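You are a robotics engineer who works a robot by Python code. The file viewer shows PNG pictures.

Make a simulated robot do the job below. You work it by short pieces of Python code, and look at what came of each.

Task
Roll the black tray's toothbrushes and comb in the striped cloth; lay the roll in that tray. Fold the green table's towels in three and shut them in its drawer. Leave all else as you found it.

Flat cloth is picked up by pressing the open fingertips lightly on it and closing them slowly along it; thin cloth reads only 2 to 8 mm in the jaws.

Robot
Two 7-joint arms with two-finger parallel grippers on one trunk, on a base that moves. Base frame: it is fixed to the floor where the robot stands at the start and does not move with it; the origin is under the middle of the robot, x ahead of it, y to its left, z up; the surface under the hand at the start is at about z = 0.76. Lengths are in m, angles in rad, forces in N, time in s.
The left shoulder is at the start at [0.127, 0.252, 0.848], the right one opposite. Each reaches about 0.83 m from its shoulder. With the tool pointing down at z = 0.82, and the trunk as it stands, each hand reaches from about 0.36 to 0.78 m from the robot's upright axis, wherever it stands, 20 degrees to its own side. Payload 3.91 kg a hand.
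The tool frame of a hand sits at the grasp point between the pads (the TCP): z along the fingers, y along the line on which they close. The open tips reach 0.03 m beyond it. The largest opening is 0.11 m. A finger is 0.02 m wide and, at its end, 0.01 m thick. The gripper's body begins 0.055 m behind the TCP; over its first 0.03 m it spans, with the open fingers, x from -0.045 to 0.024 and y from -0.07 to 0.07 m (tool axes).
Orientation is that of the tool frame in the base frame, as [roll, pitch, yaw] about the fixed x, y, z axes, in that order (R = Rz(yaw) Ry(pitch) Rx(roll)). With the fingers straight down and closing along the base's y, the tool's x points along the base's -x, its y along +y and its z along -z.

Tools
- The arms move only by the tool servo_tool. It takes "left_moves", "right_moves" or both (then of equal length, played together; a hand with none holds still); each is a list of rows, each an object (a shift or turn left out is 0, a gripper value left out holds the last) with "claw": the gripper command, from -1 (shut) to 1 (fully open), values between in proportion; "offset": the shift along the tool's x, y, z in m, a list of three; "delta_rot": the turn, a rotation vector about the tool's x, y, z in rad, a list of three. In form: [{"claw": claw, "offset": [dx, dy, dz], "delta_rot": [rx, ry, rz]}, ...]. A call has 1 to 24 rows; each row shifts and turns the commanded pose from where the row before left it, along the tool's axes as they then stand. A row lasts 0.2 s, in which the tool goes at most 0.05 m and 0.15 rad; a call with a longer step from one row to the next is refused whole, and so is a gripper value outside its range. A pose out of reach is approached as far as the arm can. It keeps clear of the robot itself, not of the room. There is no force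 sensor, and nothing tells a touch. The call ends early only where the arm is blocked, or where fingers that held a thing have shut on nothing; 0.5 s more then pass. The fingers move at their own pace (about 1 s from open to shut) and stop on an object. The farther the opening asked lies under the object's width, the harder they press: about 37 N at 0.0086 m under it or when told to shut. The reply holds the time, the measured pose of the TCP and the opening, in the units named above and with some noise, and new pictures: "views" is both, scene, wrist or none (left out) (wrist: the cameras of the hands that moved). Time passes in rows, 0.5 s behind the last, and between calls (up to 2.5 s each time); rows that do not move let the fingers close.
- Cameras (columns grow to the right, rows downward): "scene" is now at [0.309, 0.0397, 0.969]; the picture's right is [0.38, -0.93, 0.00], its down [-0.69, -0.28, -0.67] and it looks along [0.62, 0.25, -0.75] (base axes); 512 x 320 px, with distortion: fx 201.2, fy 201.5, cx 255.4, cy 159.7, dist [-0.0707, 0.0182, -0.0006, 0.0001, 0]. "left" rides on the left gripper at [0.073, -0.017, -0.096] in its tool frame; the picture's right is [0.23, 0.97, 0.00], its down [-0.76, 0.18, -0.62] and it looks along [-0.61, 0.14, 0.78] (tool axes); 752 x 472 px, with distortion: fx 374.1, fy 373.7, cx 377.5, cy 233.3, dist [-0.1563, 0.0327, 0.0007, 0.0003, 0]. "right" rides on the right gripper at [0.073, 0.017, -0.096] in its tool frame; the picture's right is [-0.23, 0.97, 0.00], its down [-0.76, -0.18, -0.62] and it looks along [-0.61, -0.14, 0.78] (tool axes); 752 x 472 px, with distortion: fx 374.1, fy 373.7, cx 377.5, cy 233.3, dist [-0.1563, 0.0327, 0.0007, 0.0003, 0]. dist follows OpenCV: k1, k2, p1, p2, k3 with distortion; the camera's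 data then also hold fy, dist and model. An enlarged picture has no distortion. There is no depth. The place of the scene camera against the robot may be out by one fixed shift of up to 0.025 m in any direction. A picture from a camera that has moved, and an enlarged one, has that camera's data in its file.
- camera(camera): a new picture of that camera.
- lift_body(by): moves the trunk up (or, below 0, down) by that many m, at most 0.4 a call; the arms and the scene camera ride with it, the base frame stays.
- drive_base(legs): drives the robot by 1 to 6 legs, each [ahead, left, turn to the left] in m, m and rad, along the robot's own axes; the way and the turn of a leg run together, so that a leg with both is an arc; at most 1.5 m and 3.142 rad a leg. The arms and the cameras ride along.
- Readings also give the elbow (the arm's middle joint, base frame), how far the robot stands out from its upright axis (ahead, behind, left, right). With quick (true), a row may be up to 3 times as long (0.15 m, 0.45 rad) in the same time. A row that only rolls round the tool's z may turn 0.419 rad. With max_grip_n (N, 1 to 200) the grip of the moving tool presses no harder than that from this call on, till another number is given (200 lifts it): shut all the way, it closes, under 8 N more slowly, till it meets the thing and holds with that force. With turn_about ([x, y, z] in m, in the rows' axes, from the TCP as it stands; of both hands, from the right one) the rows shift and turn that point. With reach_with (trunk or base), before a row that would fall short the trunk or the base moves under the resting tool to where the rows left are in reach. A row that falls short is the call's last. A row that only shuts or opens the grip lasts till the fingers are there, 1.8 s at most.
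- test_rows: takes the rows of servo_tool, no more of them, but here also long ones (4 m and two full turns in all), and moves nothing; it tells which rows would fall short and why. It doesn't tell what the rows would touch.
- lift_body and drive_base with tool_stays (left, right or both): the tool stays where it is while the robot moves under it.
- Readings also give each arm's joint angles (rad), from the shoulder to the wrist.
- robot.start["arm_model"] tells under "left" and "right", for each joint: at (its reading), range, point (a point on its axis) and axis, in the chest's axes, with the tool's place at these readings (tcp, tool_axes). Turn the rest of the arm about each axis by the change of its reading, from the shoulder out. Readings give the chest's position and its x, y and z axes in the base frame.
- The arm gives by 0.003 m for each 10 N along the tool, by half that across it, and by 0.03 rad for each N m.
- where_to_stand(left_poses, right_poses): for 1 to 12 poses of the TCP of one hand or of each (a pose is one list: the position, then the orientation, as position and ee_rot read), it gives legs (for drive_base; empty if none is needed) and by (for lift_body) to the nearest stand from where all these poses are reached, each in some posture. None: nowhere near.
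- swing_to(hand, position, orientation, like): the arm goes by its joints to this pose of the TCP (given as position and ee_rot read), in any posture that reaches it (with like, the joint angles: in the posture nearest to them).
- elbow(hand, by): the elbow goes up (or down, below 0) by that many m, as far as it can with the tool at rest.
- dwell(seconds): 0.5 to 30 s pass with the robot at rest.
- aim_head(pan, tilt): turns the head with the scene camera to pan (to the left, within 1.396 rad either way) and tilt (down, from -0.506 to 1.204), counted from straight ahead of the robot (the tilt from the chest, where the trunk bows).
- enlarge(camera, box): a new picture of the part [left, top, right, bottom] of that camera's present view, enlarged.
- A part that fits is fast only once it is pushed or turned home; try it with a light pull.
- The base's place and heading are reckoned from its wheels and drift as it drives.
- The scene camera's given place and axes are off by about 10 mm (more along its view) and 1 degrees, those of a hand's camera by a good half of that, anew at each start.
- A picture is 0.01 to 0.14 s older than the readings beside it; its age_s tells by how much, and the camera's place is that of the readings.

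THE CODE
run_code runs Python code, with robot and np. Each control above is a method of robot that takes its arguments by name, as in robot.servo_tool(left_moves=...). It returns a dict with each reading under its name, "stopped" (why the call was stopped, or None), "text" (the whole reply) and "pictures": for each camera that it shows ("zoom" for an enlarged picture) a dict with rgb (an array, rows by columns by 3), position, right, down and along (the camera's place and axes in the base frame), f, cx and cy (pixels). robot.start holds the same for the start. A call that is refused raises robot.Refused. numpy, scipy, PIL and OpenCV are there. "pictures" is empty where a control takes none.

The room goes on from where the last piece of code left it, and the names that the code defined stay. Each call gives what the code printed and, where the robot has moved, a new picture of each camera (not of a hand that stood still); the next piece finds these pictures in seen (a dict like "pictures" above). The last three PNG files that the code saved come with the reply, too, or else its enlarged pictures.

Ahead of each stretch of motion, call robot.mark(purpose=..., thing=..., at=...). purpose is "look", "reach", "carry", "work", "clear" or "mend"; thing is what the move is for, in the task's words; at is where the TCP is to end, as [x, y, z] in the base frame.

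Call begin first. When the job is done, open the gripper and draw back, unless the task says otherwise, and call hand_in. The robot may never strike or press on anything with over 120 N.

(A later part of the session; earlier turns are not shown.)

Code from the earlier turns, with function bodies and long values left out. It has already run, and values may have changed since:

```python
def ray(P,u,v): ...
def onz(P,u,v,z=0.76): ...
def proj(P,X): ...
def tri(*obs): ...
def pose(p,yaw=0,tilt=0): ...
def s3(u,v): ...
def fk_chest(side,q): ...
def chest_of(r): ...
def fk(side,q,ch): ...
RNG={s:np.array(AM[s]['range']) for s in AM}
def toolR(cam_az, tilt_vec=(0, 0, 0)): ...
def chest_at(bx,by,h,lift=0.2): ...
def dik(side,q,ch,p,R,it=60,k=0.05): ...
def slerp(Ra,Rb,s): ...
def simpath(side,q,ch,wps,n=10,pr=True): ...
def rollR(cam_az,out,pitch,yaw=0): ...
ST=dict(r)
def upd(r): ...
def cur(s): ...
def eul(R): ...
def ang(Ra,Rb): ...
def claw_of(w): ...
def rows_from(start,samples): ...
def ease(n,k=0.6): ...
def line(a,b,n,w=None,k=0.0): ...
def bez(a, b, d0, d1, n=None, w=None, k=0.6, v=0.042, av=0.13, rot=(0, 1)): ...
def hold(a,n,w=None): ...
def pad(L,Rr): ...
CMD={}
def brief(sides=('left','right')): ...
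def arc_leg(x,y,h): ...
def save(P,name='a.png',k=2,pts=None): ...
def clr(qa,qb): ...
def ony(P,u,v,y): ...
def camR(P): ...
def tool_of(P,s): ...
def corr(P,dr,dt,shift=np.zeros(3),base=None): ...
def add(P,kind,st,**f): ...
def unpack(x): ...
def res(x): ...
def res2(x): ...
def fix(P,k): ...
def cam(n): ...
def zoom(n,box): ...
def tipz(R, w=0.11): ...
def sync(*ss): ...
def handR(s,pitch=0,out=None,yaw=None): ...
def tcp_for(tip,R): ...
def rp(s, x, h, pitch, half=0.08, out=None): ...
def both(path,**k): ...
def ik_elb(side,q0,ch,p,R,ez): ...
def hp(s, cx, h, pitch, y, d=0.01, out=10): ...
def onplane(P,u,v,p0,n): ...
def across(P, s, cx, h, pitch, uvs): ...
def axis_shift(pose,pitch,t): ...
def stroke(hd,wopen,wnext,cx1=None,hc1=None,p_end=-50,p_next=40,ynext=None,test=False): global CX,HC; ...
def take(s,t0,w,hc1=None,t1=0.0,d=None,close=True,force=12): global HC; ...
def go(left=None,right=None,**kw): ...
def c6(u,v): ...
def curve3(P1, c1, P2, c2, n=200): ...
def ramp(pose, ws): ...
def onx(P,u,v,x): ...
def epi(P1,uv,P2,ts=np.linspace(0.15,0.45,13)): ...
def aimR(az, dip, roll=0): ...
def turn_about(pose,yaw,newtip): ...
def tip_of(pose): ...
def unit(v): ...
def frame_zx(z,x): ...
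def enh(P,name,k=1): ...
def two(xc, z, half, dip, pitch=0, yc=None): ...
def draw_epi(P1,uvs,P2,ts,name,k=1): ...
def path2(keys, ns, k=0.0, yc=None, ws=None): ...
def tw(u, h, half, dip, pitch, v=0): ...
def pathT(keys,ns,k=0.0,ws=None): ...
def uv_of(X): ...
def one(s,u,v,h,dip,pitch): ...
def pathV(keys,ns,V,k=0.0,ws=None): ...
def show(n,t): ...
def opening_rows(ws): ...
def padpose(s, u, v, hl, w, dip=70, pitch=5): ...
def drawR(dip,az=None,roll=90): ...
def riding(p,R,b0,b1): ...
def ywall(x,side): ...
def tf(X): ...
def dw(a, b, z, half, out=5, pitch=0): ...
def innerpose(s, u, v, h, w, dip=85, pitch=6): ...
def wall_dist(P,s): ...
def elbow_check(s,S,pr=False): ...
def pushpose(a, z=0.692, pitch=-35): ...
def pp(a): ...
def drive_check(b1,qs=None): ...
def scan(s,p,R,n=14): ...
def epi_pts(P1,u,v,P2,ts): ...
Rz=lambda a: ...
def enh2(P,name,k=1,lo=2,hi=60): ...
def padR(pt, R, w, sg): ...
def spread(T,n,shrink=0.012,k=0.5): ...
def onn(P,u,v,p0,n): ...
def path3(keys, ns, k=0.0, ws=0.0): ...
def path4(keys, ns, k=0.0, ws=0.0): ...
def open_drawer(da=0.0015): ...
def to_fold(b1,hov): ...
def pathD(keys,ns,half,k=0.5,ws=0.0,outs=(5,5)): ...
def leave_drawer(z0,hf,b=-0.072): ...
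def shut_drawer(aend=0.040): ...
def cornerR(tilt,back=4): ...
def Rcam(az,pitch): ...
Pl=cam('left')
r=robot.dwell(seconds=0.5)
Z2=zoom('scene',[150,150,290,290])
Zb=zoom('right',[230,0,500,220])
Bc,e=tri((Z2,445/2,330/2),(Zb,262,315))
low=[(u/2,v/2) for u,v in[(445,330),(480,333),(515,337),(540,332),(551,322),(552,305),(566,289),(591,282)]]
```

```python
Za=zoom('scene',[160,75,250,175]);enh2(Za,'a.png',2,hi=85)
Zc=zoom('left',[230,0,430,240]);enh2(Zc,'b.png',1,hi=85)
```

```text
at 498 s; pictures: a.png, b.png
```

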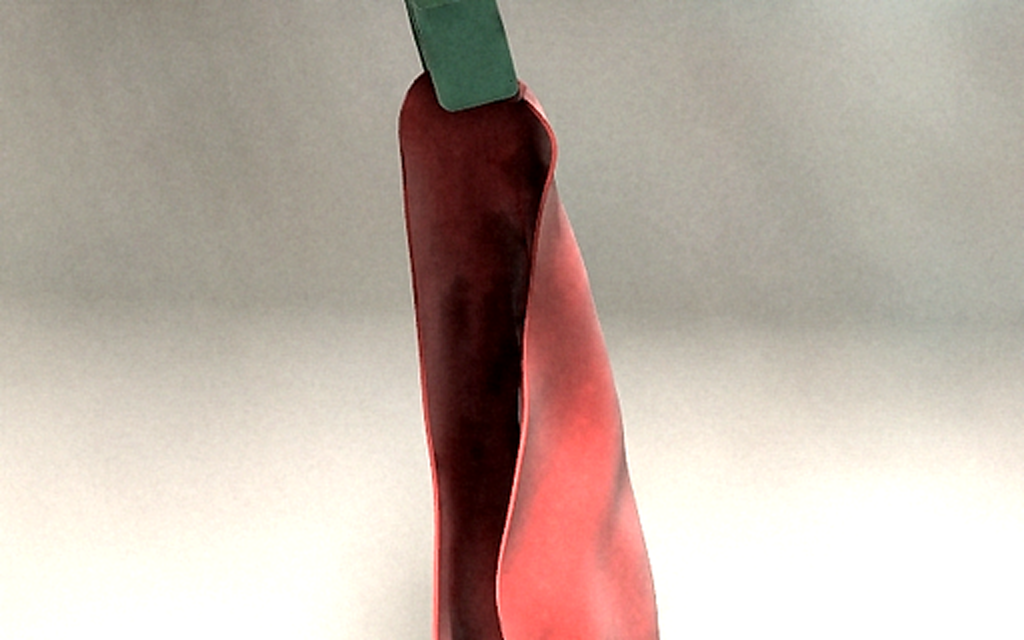

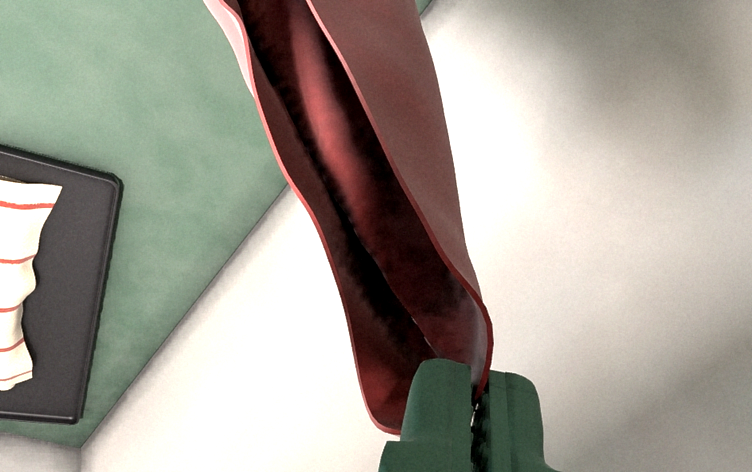

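```python
import inspect
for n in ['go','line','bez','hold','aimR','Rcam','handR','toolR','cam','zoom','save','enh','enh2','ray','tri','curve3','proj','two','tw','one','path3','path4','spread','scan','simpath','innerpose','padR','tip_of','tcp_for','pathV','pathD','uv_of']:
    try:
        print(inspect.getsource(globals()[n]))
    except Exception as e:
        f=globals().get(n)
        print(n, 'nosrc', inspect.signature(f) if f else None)
print(brief())
```

```text
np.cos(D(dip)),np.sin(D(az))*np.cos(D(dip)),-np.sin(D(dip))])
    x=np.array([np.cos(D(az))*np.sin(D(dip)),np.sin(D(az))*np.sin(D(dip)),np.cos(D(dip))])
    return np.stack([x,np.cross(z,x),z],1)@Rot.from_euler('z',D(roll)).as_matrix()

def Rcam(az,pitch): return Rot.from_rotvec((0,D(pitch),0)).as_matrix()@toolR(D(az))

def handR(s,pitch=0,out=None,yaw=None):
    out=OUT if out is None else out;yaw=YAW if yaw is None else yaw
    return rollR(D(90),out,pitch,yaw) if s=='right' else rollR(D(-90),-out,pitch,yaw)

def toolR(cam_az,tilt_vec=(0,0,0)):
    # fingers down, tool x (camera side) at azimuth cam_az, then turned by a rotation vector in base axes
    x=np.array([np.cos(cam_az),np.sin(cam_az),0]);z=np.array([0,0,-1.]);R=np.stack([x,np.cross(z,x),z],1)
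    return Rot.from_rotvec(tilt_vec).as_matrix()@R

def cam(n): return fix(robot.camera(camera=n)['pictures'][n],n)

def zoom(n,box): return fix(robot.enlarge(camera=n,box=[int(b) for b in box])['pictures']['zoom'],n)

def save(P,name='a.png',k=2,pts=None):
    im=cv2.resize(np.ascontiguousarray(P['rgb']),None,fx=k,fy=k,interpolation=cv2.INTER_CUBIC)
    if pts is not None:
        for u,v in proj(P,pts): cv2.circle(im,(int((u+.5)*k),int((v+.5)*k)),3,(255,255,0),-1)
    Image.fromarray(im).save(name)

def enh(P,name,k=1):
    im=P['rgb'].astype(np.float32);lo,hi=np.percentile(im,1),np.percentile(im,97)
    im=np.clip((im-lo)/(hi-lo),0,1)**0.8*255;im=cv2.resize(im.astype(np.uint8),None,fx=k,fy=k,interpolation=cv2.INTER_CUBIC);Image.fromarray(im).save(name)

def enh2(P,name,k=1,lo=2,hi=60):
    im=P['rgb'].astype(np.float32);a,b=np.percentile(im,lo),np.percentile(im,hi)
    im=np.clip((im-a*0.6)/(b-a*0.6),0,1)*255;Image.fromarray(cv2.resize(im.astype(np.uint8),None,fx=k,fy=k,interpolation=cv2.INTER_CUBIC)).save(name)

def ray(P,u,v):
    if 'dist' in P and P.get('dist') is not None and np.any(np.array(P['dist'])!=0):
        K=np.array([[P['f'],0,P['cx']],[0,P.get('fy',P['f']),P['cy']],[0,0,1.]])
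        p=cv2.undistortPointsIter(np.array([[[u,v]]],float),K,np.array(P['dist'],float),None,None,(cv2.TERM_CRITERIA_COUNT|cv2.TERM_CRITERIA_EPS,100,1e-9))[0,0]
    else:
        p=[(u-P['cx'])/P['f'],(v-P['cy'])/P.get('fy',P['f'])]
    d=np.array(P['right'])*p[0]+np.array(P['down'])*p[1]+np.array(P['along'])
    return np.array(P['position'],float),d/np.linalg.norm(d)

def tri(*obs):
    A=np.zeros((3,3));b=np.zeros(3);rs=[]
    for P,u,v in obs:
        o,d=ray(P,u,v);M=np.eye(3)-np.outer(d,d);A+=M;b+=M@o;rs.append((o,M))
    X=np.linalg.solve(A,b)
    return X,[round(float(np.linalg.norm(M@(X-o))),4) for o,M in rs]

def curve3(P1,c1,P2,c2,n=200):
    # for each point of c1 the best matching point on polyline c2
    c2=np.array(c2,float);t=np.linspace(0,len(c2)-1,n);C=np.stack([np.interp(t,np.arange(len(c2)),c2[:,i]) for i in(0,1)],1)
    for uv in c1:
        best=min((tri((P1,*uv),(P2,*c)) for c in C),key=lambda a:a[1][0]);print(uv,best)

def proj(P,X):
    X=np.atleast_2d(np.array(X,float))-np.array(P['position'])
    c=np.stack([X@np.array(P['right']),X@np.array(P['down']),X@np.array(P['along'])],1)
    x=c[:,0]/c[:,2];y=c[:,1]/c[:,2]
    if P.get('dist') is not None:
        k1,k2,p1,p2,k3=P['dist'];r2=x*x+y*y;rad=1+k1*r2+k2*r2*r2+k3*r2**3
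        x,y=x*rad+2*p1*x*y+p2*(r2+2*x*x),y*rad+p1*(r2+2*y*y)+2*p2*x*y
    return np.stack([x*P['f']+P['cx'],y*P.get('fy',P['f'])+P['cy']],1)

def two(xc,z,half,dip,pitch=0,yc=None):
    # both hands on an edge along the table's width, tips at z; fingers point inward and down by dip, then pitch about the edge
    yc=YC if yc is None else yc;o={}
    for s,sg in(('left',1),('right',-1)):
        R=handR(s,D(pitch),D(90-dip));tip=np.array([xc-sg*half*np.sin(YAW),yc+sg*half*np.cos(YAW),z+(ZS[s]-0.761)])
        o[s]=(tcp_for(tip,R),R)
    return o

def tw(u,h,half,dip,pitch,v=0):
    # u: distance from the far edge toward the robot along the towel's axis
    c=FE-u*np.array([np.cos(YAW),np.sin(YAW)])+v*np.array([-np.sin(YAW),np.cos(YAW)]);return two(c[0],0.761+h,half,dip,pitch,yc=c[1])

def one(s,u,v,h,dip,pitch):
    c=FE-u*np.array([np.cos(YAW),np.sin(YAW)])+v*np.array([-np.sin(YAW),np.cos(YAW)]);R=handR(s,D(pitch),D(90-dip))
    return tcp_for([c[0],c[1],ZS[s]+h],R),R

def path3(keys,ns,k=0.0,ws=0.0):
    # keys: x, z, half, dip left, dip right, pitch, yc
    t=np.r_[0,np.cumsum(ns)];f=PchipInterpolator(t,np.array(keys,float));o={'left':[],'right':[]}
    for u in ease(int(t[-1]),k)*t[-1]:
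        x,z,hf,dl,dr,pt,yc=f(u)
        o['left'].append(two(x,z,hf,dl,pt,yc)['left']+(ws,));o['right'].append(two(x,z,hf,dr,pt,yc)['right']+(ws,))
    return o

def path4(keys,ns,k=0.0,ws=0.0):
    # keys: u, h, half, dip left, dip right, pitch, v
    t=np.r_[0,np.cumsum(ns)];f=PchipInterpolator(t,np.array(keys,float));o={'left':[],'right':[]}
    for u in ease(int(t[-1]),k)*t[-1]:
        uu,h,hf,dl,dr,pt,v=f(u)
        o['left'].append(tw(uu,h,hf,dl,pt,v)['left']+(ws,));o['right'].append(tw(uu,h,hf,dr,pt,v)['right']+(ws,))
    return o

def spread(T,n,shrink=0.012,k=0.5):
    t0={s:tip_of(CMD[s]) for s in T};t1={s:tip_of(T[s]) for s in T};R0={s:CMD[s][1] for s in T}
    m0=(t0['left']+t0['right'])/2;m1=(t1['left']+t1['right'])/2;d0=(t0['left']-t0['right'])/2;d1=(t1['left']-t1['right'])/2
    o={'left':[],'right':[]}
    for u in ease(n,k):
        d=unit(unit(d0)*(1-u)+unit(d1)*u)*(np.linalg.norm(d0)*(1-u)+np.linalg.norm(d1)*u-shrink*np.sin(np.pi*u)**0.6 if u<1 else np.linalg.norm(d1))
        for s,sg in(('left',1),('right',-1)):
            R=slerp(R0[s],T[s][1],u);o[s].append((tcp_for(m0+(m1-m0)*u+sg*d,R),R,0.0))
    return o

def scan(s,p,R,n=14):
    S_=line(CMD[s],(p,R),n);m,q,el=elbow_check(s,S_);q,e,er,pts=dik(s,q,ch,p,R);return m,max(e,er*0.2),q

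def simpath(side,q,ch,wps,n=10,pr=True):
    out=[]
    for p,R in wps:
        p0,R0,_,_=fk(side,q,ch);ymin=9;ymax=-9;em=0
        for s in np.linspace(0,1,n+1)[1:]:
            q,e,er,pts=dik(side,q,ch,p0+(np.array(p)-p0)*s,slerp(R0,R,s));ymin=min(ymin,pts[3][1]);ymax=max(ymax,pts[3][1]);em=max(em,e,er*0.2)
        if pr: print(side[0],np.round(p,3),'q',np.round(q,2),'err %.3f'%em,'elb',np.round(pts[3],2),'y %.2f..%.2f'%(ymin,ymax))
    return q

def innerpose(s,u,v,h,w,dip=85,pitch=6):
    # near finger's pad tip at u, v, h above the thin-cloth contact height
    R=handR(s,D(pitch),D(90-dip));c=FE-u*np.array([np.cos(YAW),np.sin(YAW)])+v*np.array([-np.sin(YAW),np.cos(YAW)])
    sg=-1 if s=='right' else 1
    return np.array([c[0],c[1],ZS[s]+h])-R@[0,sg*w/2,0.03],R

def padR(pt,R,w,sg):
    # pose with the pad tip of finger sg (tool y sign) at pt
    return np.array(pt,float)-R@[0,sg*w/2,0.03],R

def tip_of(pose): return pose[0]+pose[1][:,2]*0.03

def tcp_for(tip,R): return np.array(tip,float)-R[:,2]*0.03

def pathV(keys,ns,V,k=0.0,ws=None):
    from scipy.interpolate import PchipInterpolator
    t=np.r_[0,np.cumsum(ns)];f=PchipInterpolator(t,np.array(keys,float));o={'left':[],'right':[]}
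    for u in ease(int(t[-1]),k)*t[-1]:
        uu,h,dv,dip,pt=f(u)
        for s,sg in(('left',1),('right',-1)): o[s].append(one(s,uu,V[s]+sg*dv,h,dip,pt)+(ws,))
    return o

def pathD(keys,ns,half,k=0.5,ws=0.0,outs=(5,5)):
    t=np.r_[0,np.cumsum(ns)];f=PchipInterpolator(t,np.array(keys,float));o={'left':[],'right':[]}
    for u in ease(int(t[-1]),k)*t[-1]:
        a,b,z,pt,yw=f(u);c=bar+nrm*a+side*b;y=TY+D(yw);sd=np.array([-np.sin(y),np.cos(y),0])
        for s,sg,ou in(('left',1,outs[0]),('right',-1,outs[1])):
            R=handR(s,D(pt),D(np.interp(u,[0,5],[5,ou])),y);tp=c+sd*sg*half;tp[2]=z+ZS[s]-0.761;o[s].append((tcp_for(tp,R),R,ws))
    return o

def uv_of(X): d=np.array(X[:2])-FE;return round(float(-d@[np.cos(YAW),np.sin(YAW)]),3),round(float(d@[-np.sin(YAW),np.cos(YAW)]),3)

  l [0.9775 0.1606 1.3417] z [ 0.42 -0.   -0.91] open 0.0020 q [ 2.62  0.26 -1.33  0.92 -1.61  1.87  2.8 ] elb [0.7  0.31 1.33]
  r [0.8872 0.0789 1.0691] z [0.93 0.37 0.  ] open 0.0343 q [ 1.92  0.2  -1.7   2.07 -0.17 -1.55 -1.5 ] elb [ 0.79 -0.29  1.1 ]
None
at 498 s; pictures: none, as the robot has not moved
```

```python
S0=cam('scene');L0=cam('left');R0_=cam('right')
save(S0,'a.png',2);enh(L0,'b.png');enh(R0_,'c.png')
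```

```text
at 500 s; pictures: a.png, b.png, c.png
```

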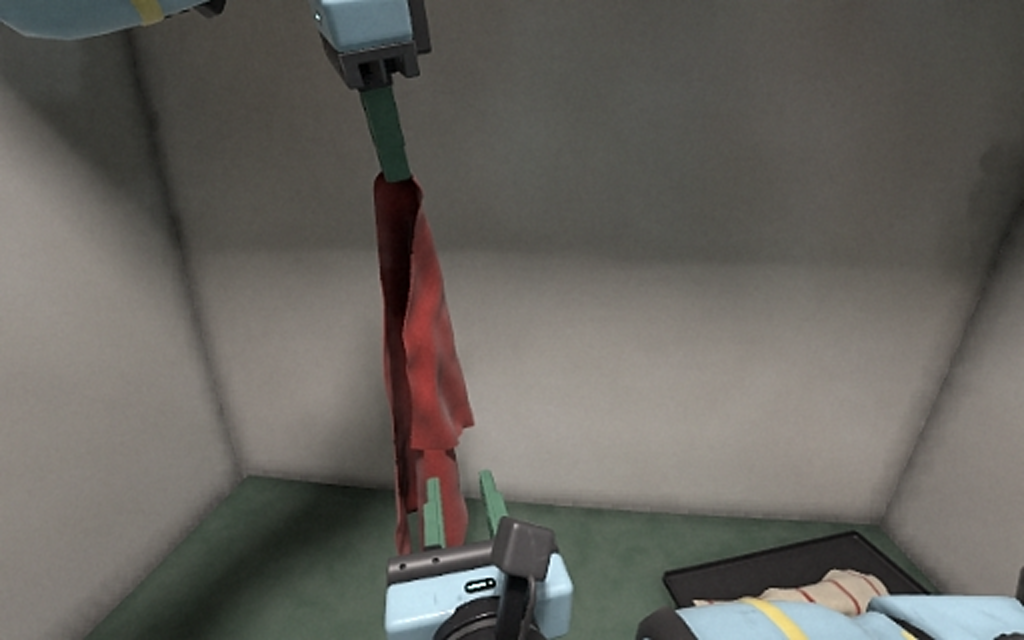

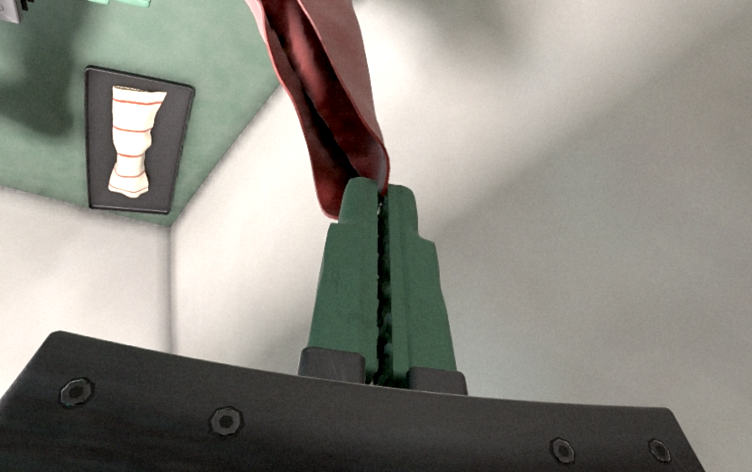

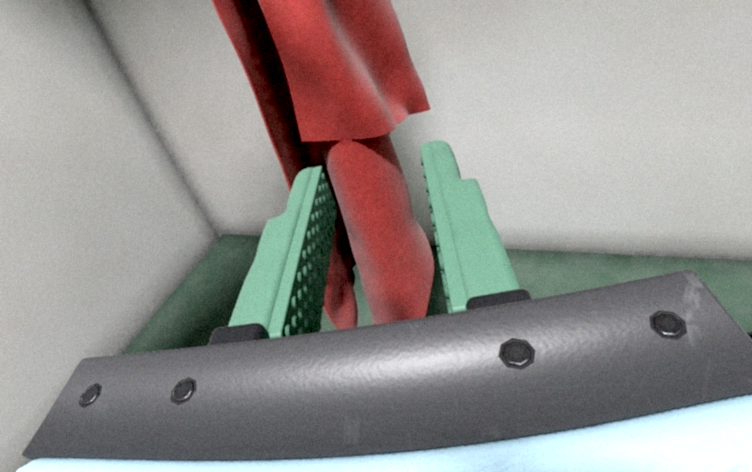

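```python
Za=zoom('scene',[160,75,250,175]);Zb=zoom('scene',[170,150,260,250]);Zc=zoom('left',[220,0,440,240])
for Z in (Za,Zb,Zc): print(Z['rgb'].shape)
enh2(Za,'a.png',2,2,70);enh2(Zb,'b.png',2,2,70);enh2(Zc,'c.png',2,2,60)
```

```text
(320, 512, 3)
(320, 512, 3)
(472, 752, 3)
at 500 s; pictures: a.png, b.png, c.png
```

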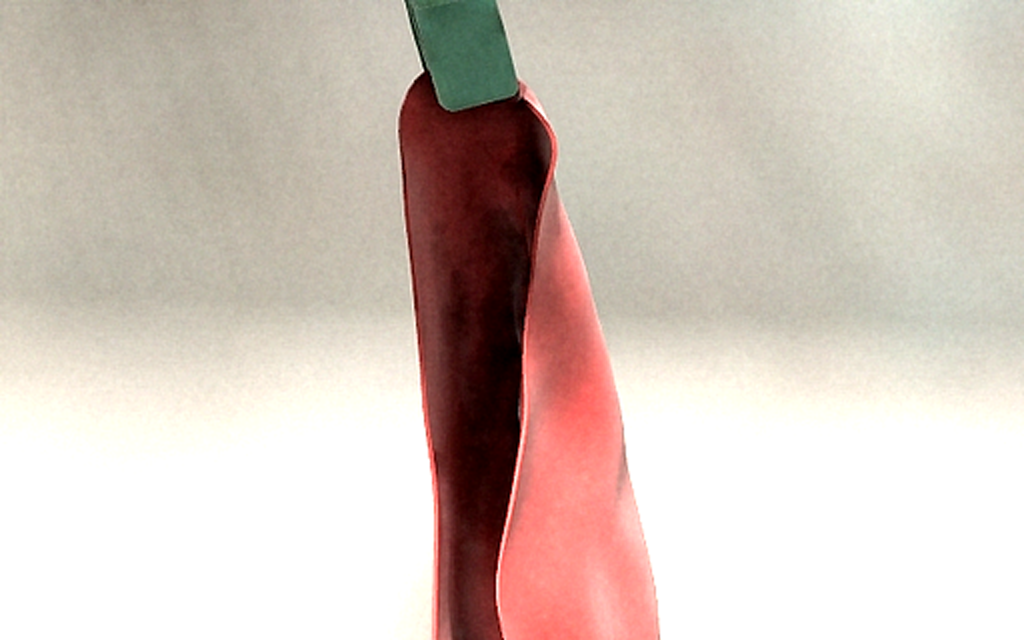

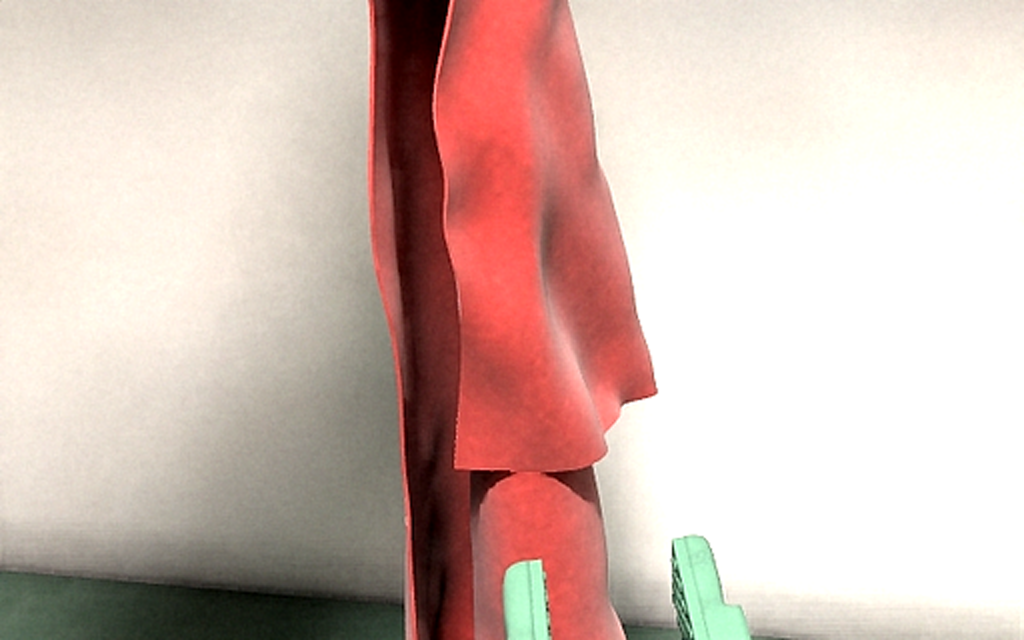

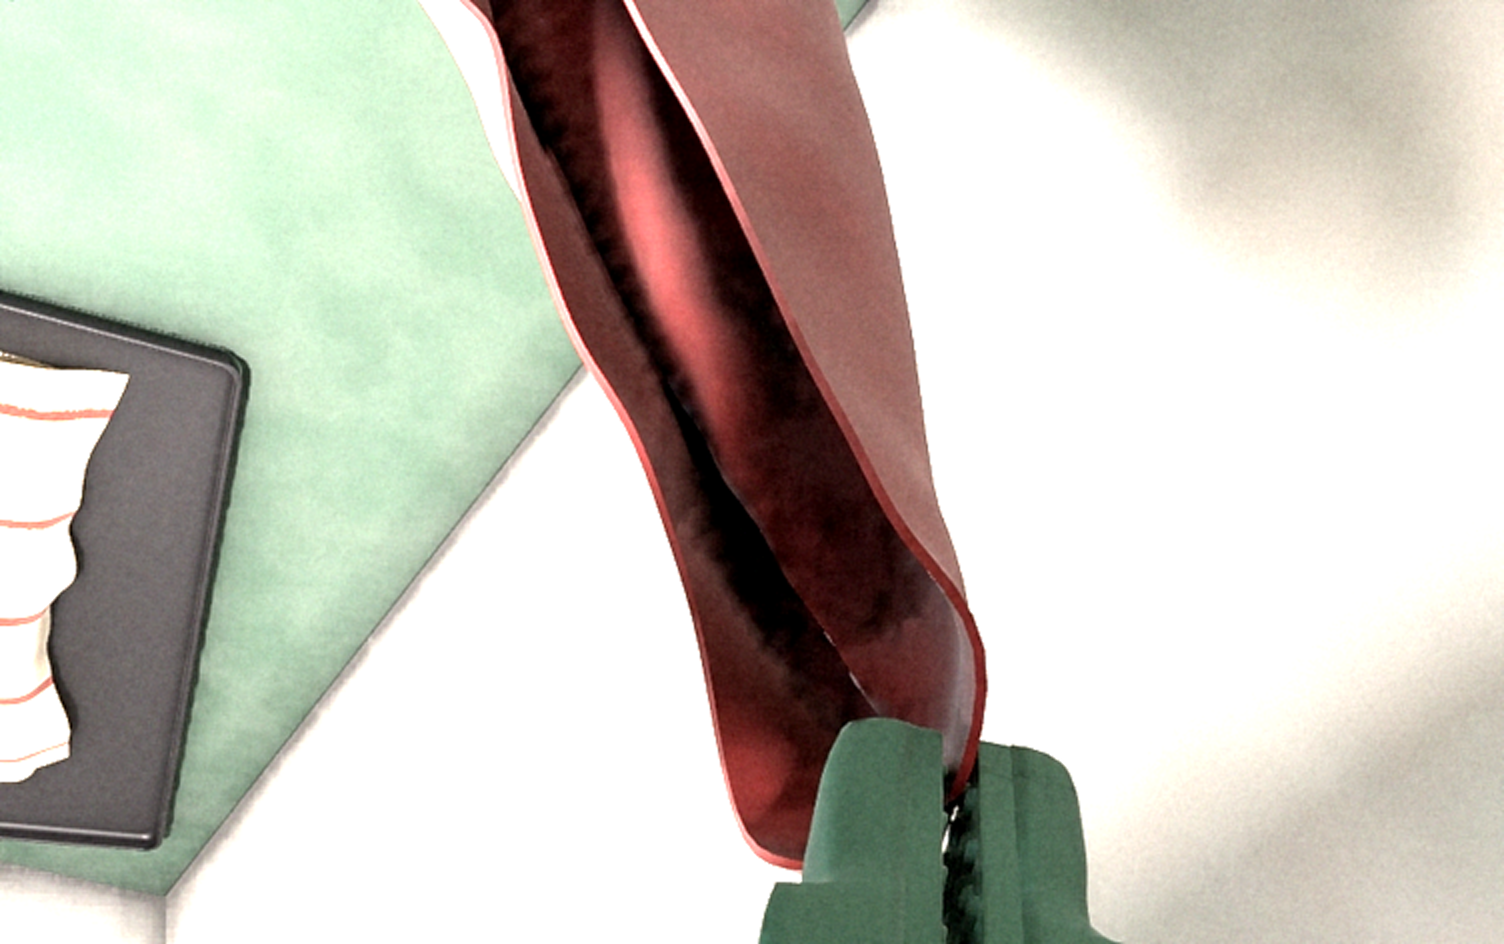

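```python
h=lambda L:[(u/2,v/2) for u,v in L]
se_a=h([(530,92),(555,150),(542,210),(533,270),(524,350),(522,440),(512,510),(498,580),(503,635)])
se_c=h([(800,865),(750,845),(725,780),(705,660),(675,540),(635,435),(575,340),(535,230),(512,130),(500,50),(470,5)])
print('short');curve3(Za,se_a,Zc,se_c)
le_a=h([(415,82),(400,130),(407,220),(418,330),(428,430),(436,520),(436,620)])
le_c=h([(958,795),(982,690),(968,610),(900,525),(840,415),(785,310),(730,190),(680,90),(630,0)])
print('long');curve3(Za,le_a,Zc,le_c)
print(Za['position'],Zc['position'])
print(CMD['left'])
```

```text
short
(265.0, 46.0) (array([0.9847, 0.1436, 1.3183]), [0.005, 0.005])
(277.5, 75.0) (array([0.9943, 0.1385, 1.3062]), [0.0011, 0.0011])
(271.0, 105.0) (array([0.9849, 0.1391, 1.2916]), [0.0001, 0.0001])
(266.5, 135.0) (array([0.983 , 0.142 , 1.2757]), [0.0001, 0.0001])
(262.0, 175.0) (array([0.9785, 0.1446, 1.2539]), [0.0001, 0.0001])
(261.0, 220.0) (array([0.971 , 0.1441, 1.2299]), [0.0001, 0.0001])
(256.0, 255.0) (array([0.9656, 0.1462, 1.2109]), [0.0001, 0.0001])
(249.0, 290.0) (array([0.9613, 0.1503, 1.1909]), [0.0, 0.0])
(251.5, 317.5) (array([0.962 , 0.1505, 1.1734]), [0.0, 0.0])
long
(207.5, 41.0) (array([0.9782, 0.1693, 1.3242]), [0.0002, 0.0002])
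(200.0, 65.0) (array([0.9796, 0.1754, 1.3122]), [0.0001, 0.0001])
(203.5, 110.0) (array([0.9765, 0.1745, 1.2889]), [0.0, 0.0])
(209.0, 165.0) (array([0.9738, 0.1731, 1.2594]), [0.0001, 0.0001])
(214.0, 215.0) (array([0.9722, 0.1725, 1.2311]), [0.0, 0.0])
(218.0, 260.0) (array([0.9699, 0.1717, 1.2048]), [0.0, 0.0])
(218.0, 310.0) (array([0.9687, 0.1713, 1.1752]), [0.0029, 0.0029])
[0.6453 0.0065 1.325 ] [0.8895 0.213  1.3957]
(array([0.9784, 0.1608, 1.3403]), array([[-0.5182,  0.7446,  0.4208],
       [ 0.8207,  0.5713, -0.0003],
       [-0.2406,  0.3452, -0.9072]]))
at 500 s; pictures: none, as the robot has not moved
```

```python
def handpts(pose,s,w=0.03):
    p,R=pose[:2];cy=-0.017 if s=='left' else 0.017;P=[]
    for z in(-0.055,-0.07,-0.085,-0.11,-0.14):
        for x in(-0.045,-0.01,0.024):
            for y in np.linspace(-0.07,0.07,7): P.append((x,y,z))
    for dx in(-0.02,0.02):
        for dy in(-0.025,0.025):
            for dz in(-0.025,0.012): P.append((0.073+dx,cy+dy,-0.096+dz))
    for z in np.linspace(-0.055,0.03,8):
        for sg in(-1,1):
            for x in(-0.01,0.01): P.append((x,sg*(w/2+0.01),z))
    return np.array(p)+np.array(P)@R.T
from scipy.spatial.distance import cdist
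def hgap(l,r): return cdist(handpts(l,'left',0.002),handpts(r,'right')).min()
ch=chest_of(ST);q=np.array(ST['right_joint angles'])
for az in(0,8,15):
  for dip in(0,-10,-20):
    R=aimR(az,dip);pre=(tcp_for([0.95,0.137,1.245],R),R);inn=(tcp_for([1.005,0.143,1.262],R),R);lo=(tcp_for([0.995,0.15,1.075],R),R)
    q1,e1,er1,_=dik('right',q,ch,*pre);q2,e2,er2,_=dik('right',q1,ch,*inn);q3,e3,er3,_=dik('right',q2,ch,*lo)
    print(az,dip,'gap %.3f'%hgap(CMD['left'],inn),np.round(q2,2),'%.3f'%max(e2,er2*.2),np.round(q3,2),'%.3f'%max(e3,er3*.2))
print(RNG['right'].T, RNG['left'].T)
```

```text
0 0 gap 0.012 [ 2.22 -0.19 -1.39  1.34  0.14 -1.62 -1.75] 0.000 [ 1.93 -0.2  -1.66  1.4  -0.08 -1.66 -1.49] 0.000
0 -10 gap 0.032 [ 2.18 -0.18 -1.47  1.37 -0.05 -1.6  -1.68] 0.000 [ 1.89 -0.21 -1.73  1.36 -0.28 -1.67 -1.43] 0.000
0 -20 gap 0.042 [ 2.15 -0.17 -1.55  1.37 -0.24 -1.59 -1.6 ] 0.000 [ 1.84 -0.23 -1.8   1.28 -0.47 -1.67 -1.37] 0.000
8 0 gap 0.008 [ 2.21 -0.1  -1.38  1.46  0.17 -1.5  -1.76] 0.000 [ 1.93 -0.1  -1.65  1.52 -0.11 -1.55 -1.5 ] 0.000
8 -10 gap 0.031 [ 2.17 -0.08 -1.46  1.49 -0.04 -1.49 -1.66] 0.000 [ 1.89 -0.11 -1.73  1.48 -0.31 -1.55 -1.42] 0.000
8 -20 gap 0.041 [ 2.14 -0.08 -1.54  1.48 -0.24 -1.47 -1.56] 0.000 [ 1.84 -0.13 -1.79  1.39 -0.51 -1.56 -1.33] 0.000
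15 0 gap 0.020 [ 2.2  -0.02 -1.38  1.54  0.2  -1.39 -1.76] 0.000 [ 1.92 -0.02 -1.64  1.6  -0.13 -1.42 -1.5 ] 0.000
15 -10 gap 0.037 [ 2.17 -0.01 -1.46  1.57 -0.02 -1.36 -1.65] 0.000 [ 1.88 -0.03 -1.71  1.56 -0.35 -1.43 -1.41] 0.000
15 -20 gap 0.040 [ 2.14 -0.01 -1.54  1.55 -0.25 -1.36 -1.53] 0.000 [ 1.84 -0.06 -1.78  1.47 -0.57 -1.45 -1.3 ] 0.000
[[-1.1519 -0.4014 -2.5656  0.0349 -2.8623 -2.0071 -3.002 ]
 [ 2.9671  2.5656  2.5656  2.5133  2.8623  2.0071  3.002 ]] [[-1.1519 -0.4014 -2.5656  0.0349 -2.8623 -2.0071 -3.002 ]
 [ 2.9671  2.5656  2.5656  2.5133  2.8623  2.0071  3.002 ]]
at 500 s; pictures: none, as the robot has not moved
```

```python
R=aimR(8,-18);pre=(tcp_for([0.952,0.139,1.245],R),R)
S=bez(CMD['right'],pre,np.array([-0.005,0.01,0.05]),-R[:,2]*0.04,w=0.028)
print(len(S));go(right=S,test=True)
robot.mark(purpose='reach',thing='red towel, short edge',at=[float(x) for x in pre[0]])
r=go(right=S)
P1=cam('right');Zs=zoom('scene',[160,90,250,190]);Zl=zoom('left',[200,0,440,240])
enh2(P1,'a.png',1,2,75);enh2(Zs,'b.png',2,2,70);enh2(Zl,'c.png',1,2,60)
```

```text
6
right wall clearance 0.241 end q [ 2.13 -0.08 -1.54  1.67 -0.22 -1.65 -1.61] elbow [ 0.79 -0.2   1.17]
every row is in reach
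t 501.9
  r [0.9233 0.1345 1.2382] z [0.94 0.14 0.31] open 0.0284 q [ 2.14 -0.07 -1.55  1.67 -0.21 -1.65 -1.6 ] elb [ 0.79 -0.2   1.17]
   lag r [-0.0004 -0.0005  0.0025] 0.005
at 502 s; pictures: scene, right, a.png, b.png, c.png
```

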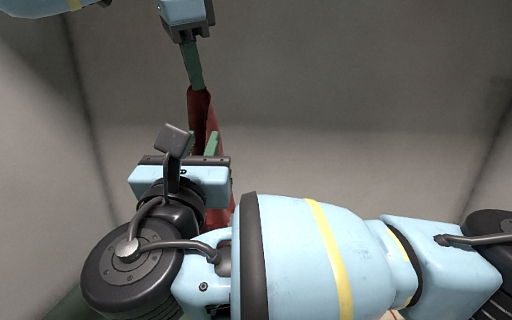

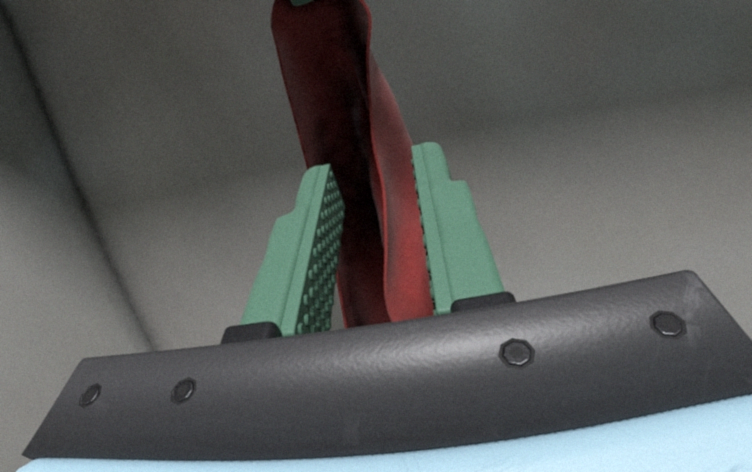

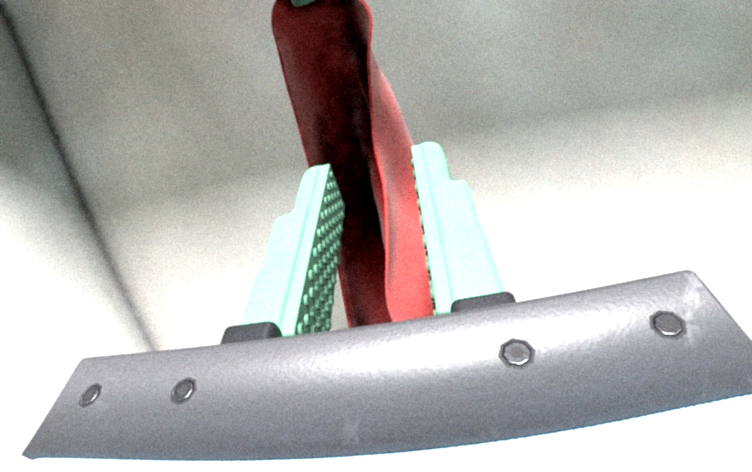

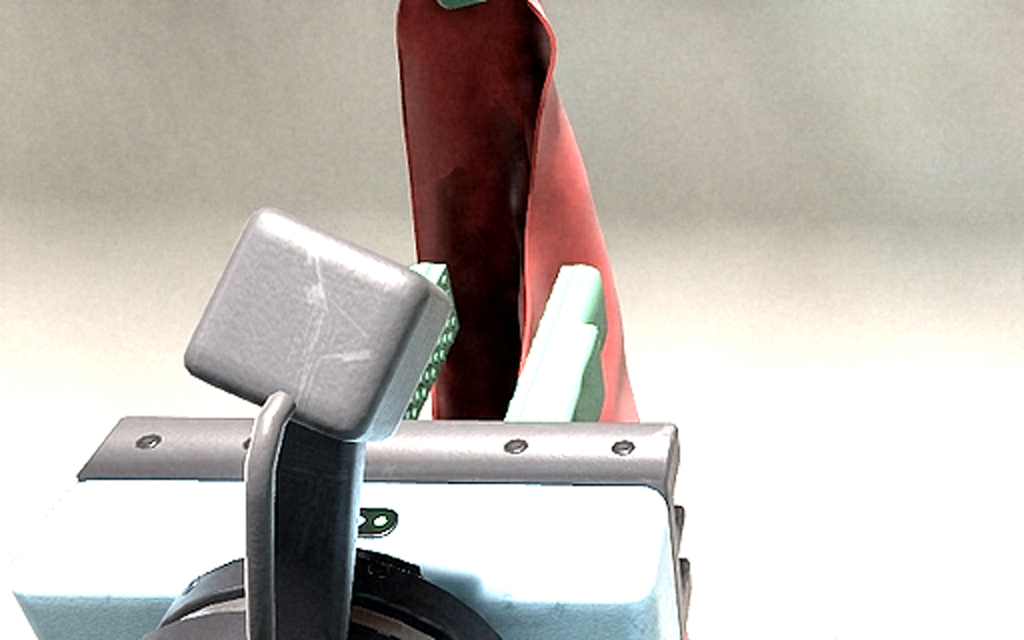

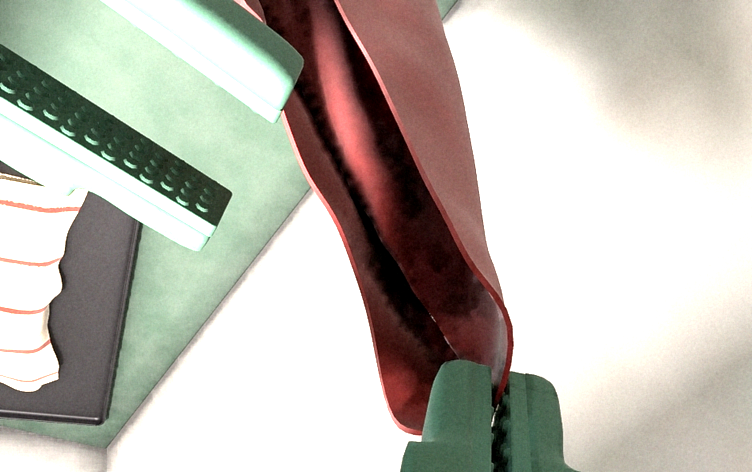

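```python
e_r=[(372,25),(369,60),(370,115),(376,160),(384,190),(386,250),(386,305)]
def c3(P1,c1,P2,c2,n=200):
    c2=np.array(c2,float);t=np.linspace(0,len(c2)-1,n);C=np.stack([np.interp(t,np.arange(len(c2)),c2[:,i]) for i in(0,1)],1)
    return np.array([min((tri((P1,*uv),(P2,*c)) for c in C),key=lambda a:a[1][0])[0] for uv in c1])
p,R=cur('right')[:2]
E=c3(P1,e_r,Zc,se_c);print(np.round(E,4));print(np.round((E-p)@R,4))
l_r=[(272,15),(280,65),(293,115),(307,160),(340,270),(347,320)]
E2=c3(P1,l_r,Zc,le_c);print(np.round(E2,4));print(np.round((E2-p)@R,4))
w=0.0284
tips=[p+R@[x,sg*w/2,0.03] for sg in(-1,1) for x in(0.01,-0.01)]
save(Zl,'a.png',1,tips);save(P1,'b.png',1,tips)
```

```text
[[0.9944 0.1379 1.3059]
 [0.9844 0.1396 1.2912]
 [0.9808 0.1437 1.2682]
 [0.9781 0.1446 1.2487]
 [0.9755 0.1435 1.2351]
 [0.9655 0.1462 1.21  ]
 [0.961  0.151  1.1841]]
[[ 0.0426  0.0067  0.0883]
 [ 0.0315  0.0036  0.0746]
 [ 0.0106 -0.0009  0.0647]
 [-0.0072 -0.0022  0.0562]
 [-0.0193 -0.0014  0.0494]
 [-0.0403 -0.0055  0.0326]
 [-0.0637 -0.0108  0.021 ]]
[[0.9763 0.1746 1.3197]
 [0.975  0.1763 1.2984]
 [0.9718 0.1751 1.2762]
 [0.9709 0.174  1.2557]
 [0.9685 0.1719 1.2012]
 [0.9678 0.1721 1.1754]]
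[[ 0.0595 -0.0323  0.0805]
 [ 0.0396 -0.0341  0.0729]
 [ 0.0195 -0.0333  0.0629]
 [ 0.0003 -0.0323  0.0556]
 [-0.0507 -0.0305  0.0362]
 [-0.0751 -0.0307  0.0277]]
at 502 s; pictures: a.png, b.png
```

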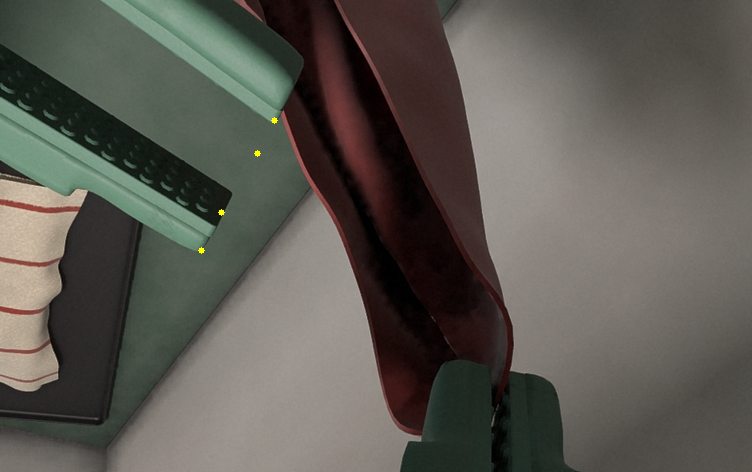

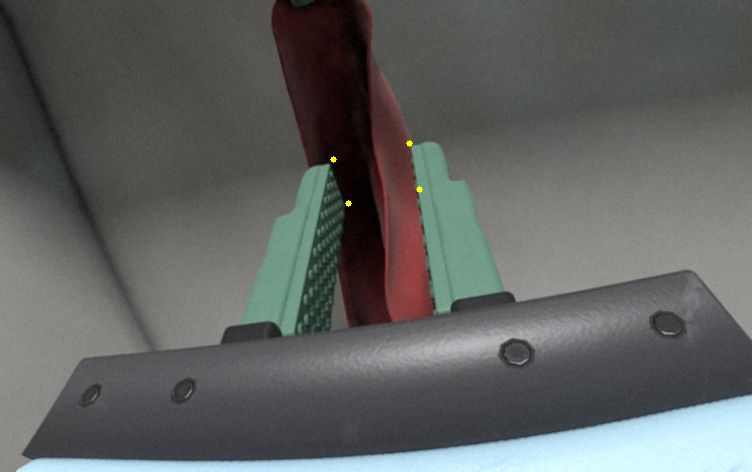

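```python
p,R=CMD['right'][:2]
a=(p+R@[0,0.004,0.061],R)
S=line(CMD['right'],a,3,w=0.028,k=0.4)+hold(a,1,0.014)
robot.mark(purpose='reach',thing='red towel, short edge',at=[float(x) for x in a[0]])
r=go(right=S)
P1=cam('right');Zl=zoom('left',[200,0,440,240])
enh2(P1,'a.png',1,2,75);enh2(Zl,'c.png',1,2,60)
```

```text
t 508.3
  r [0.981  0.1389 1.2561] z [0.94 0.14 0.31] open 0.0145 q [ 2.15 -0.08 -1.52  1.47 -0.2  -1.46 -1.58] elb [ 0.78 -0.19  1.18]
   lag r [-0.0008 -0.0002  0.0015] 0.004
at 509 s; pictures: scene, right, a.png, c.png
```

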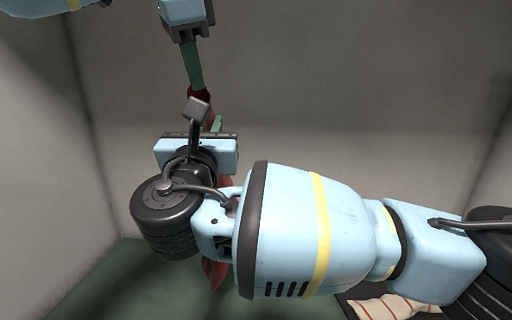

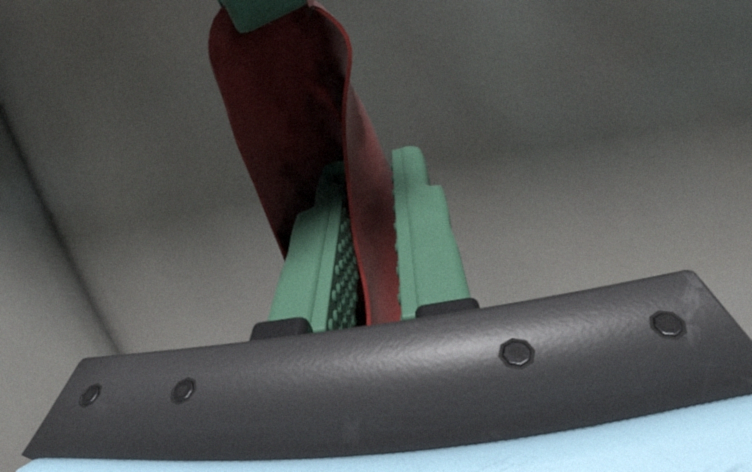

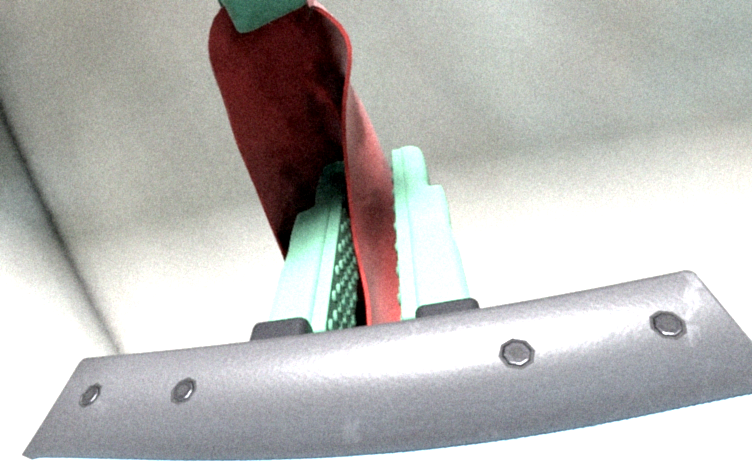

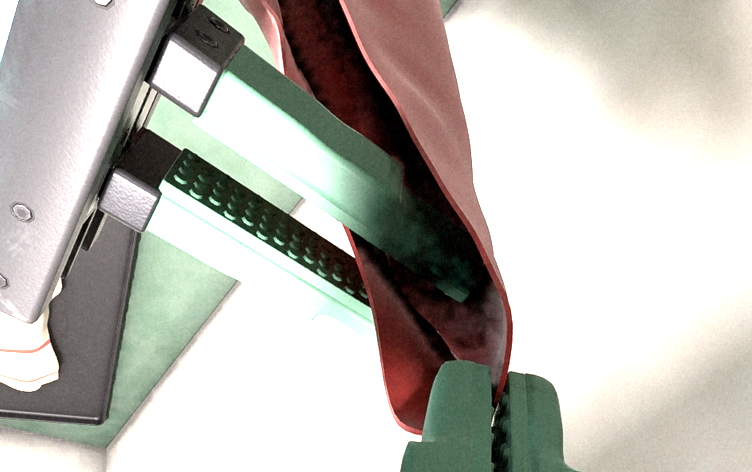

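```python
p,R=CMD['right'][:2]
a=(np.array([0.968,0.139,1.10]),R)
S=line(CMD['right'],a,8,w=0.014,k=0.4)
go(right=S,test=True)
robot.mark(purpose='reach',thing='red towel, second corner',at=[float(x) for x in a[0]])
r=go(right=S)
P1=cam('right');Zs=zoom('scene',[160,160,280,280])
enh2(P1,'a.png',1,2,75);enh2(Zs,'b.png',2,2,70)
```

```text
right wall clearance 0.325 end q [ 1.9  -0.09 -1.72  1.48 -0.44 -1.56 -1.41] elbow [ 0.78 -0.19  1.09]
every row is in reach
t 510.6
  r [0.9679 0.1385 1.1014] z [0.94 0.14 0.31] open 0.0143 q [ 1.92 -0.1  -1.75  1.48 -0.42 -1.56 -1.38] elb [ 0.78 -0.19  1.1 ]
   lag r [-0.0001 -0.0005  0.0014] 0.005
at 511 s; pictures: scene, right, a.png, b.png
```

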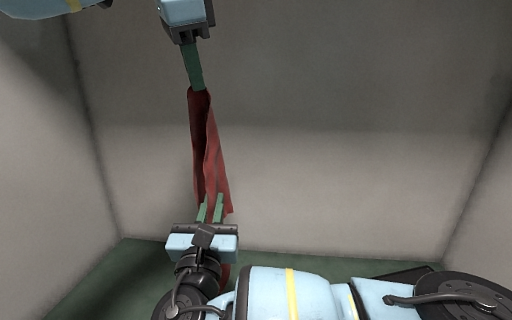

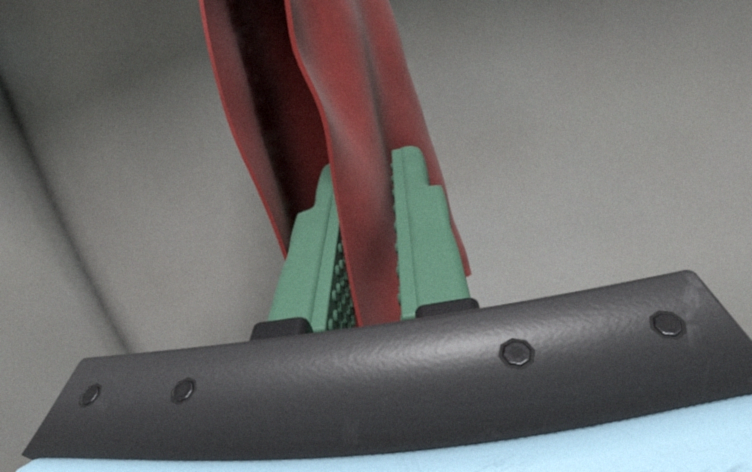

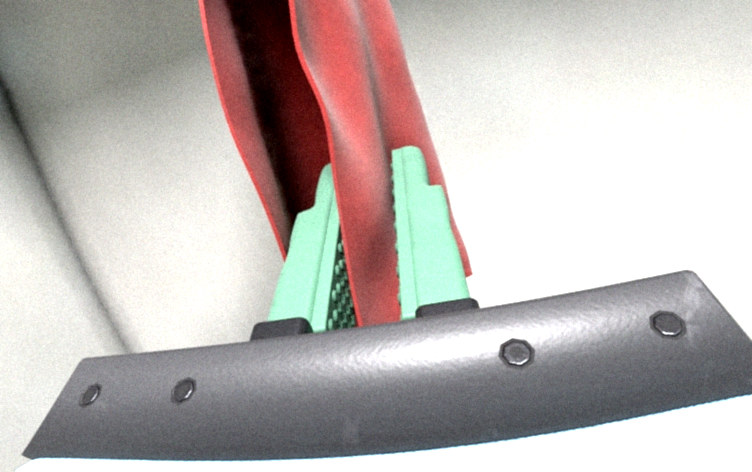

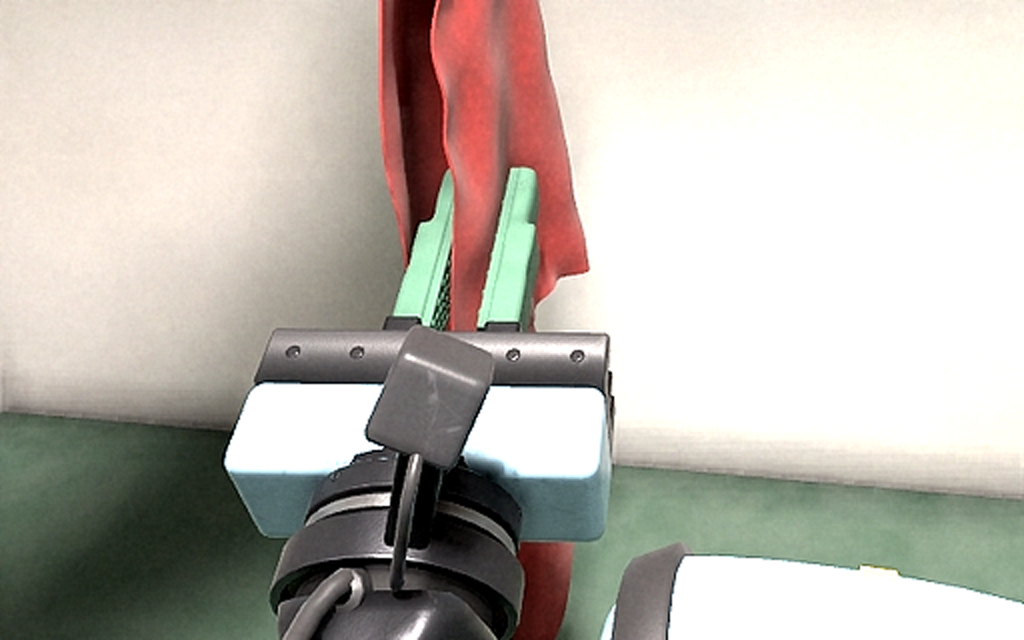

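```python
p,R=cur('right')[:2]
def intool(P,u,v,y,pose):
    o,d=ray(P,u,v);p,R=pose[:2];o=(o-p)@R;d=d@R;t=(y-o[1])/d[1];return np.round(o+t*d,4)
for uv in[(330,170),(337,215),(348,270),(358,322)]: print(uv,intool(P1,*uv,-0.005,(p,R)),intool(P1,*uv,-0.002,(p,R)))
p,R=CMD['right'][:2]
a=(np.array([0.966,0.139,1.078]),R)
r=go(right=line(CMD['right'],a,2,w=0.014,k=0.4))
P1=cam('right');Zs=zoom('scene',[170,180,260,260]);Zr=zoom('right',[270,130,490,340])
enh2(P1,'a.png',1,2,75);enh2(Zs,'b.png',2,2,70);enh2(Zr,'c.png',1,2,75)
```

```text
(330, 170) [ 0.029  -0.005  -0.0149] [ 0.0346 -0.002  -0.026 ]
(337, 215) [ 0.021  -0.005  -0.0225] [ 0.0277 -0.002  -0.0325]
(348, 270) [ 0.0099 -0.005  -0.03  ] [ 0.0182 -0.002  -0.039 ]
(358, 322) [-0.0003 -0.005  -0.0377] [ 0.0095 -0.002  -0.0456]
t 513.0
  r [0.965  0.1397 1.0788] z [0.94 0.14 0.31] open 0.0143 q [ 1.88 -0.1  -1.77  1.46 -0.45 -1.57 -1.36] elb [ 0.78 -0.19  1.09]
   lag r [-0.001   0.0007  0.0008] 0.004
at 513 s; pictures: scene, right, a.png, b.png, c.png
```

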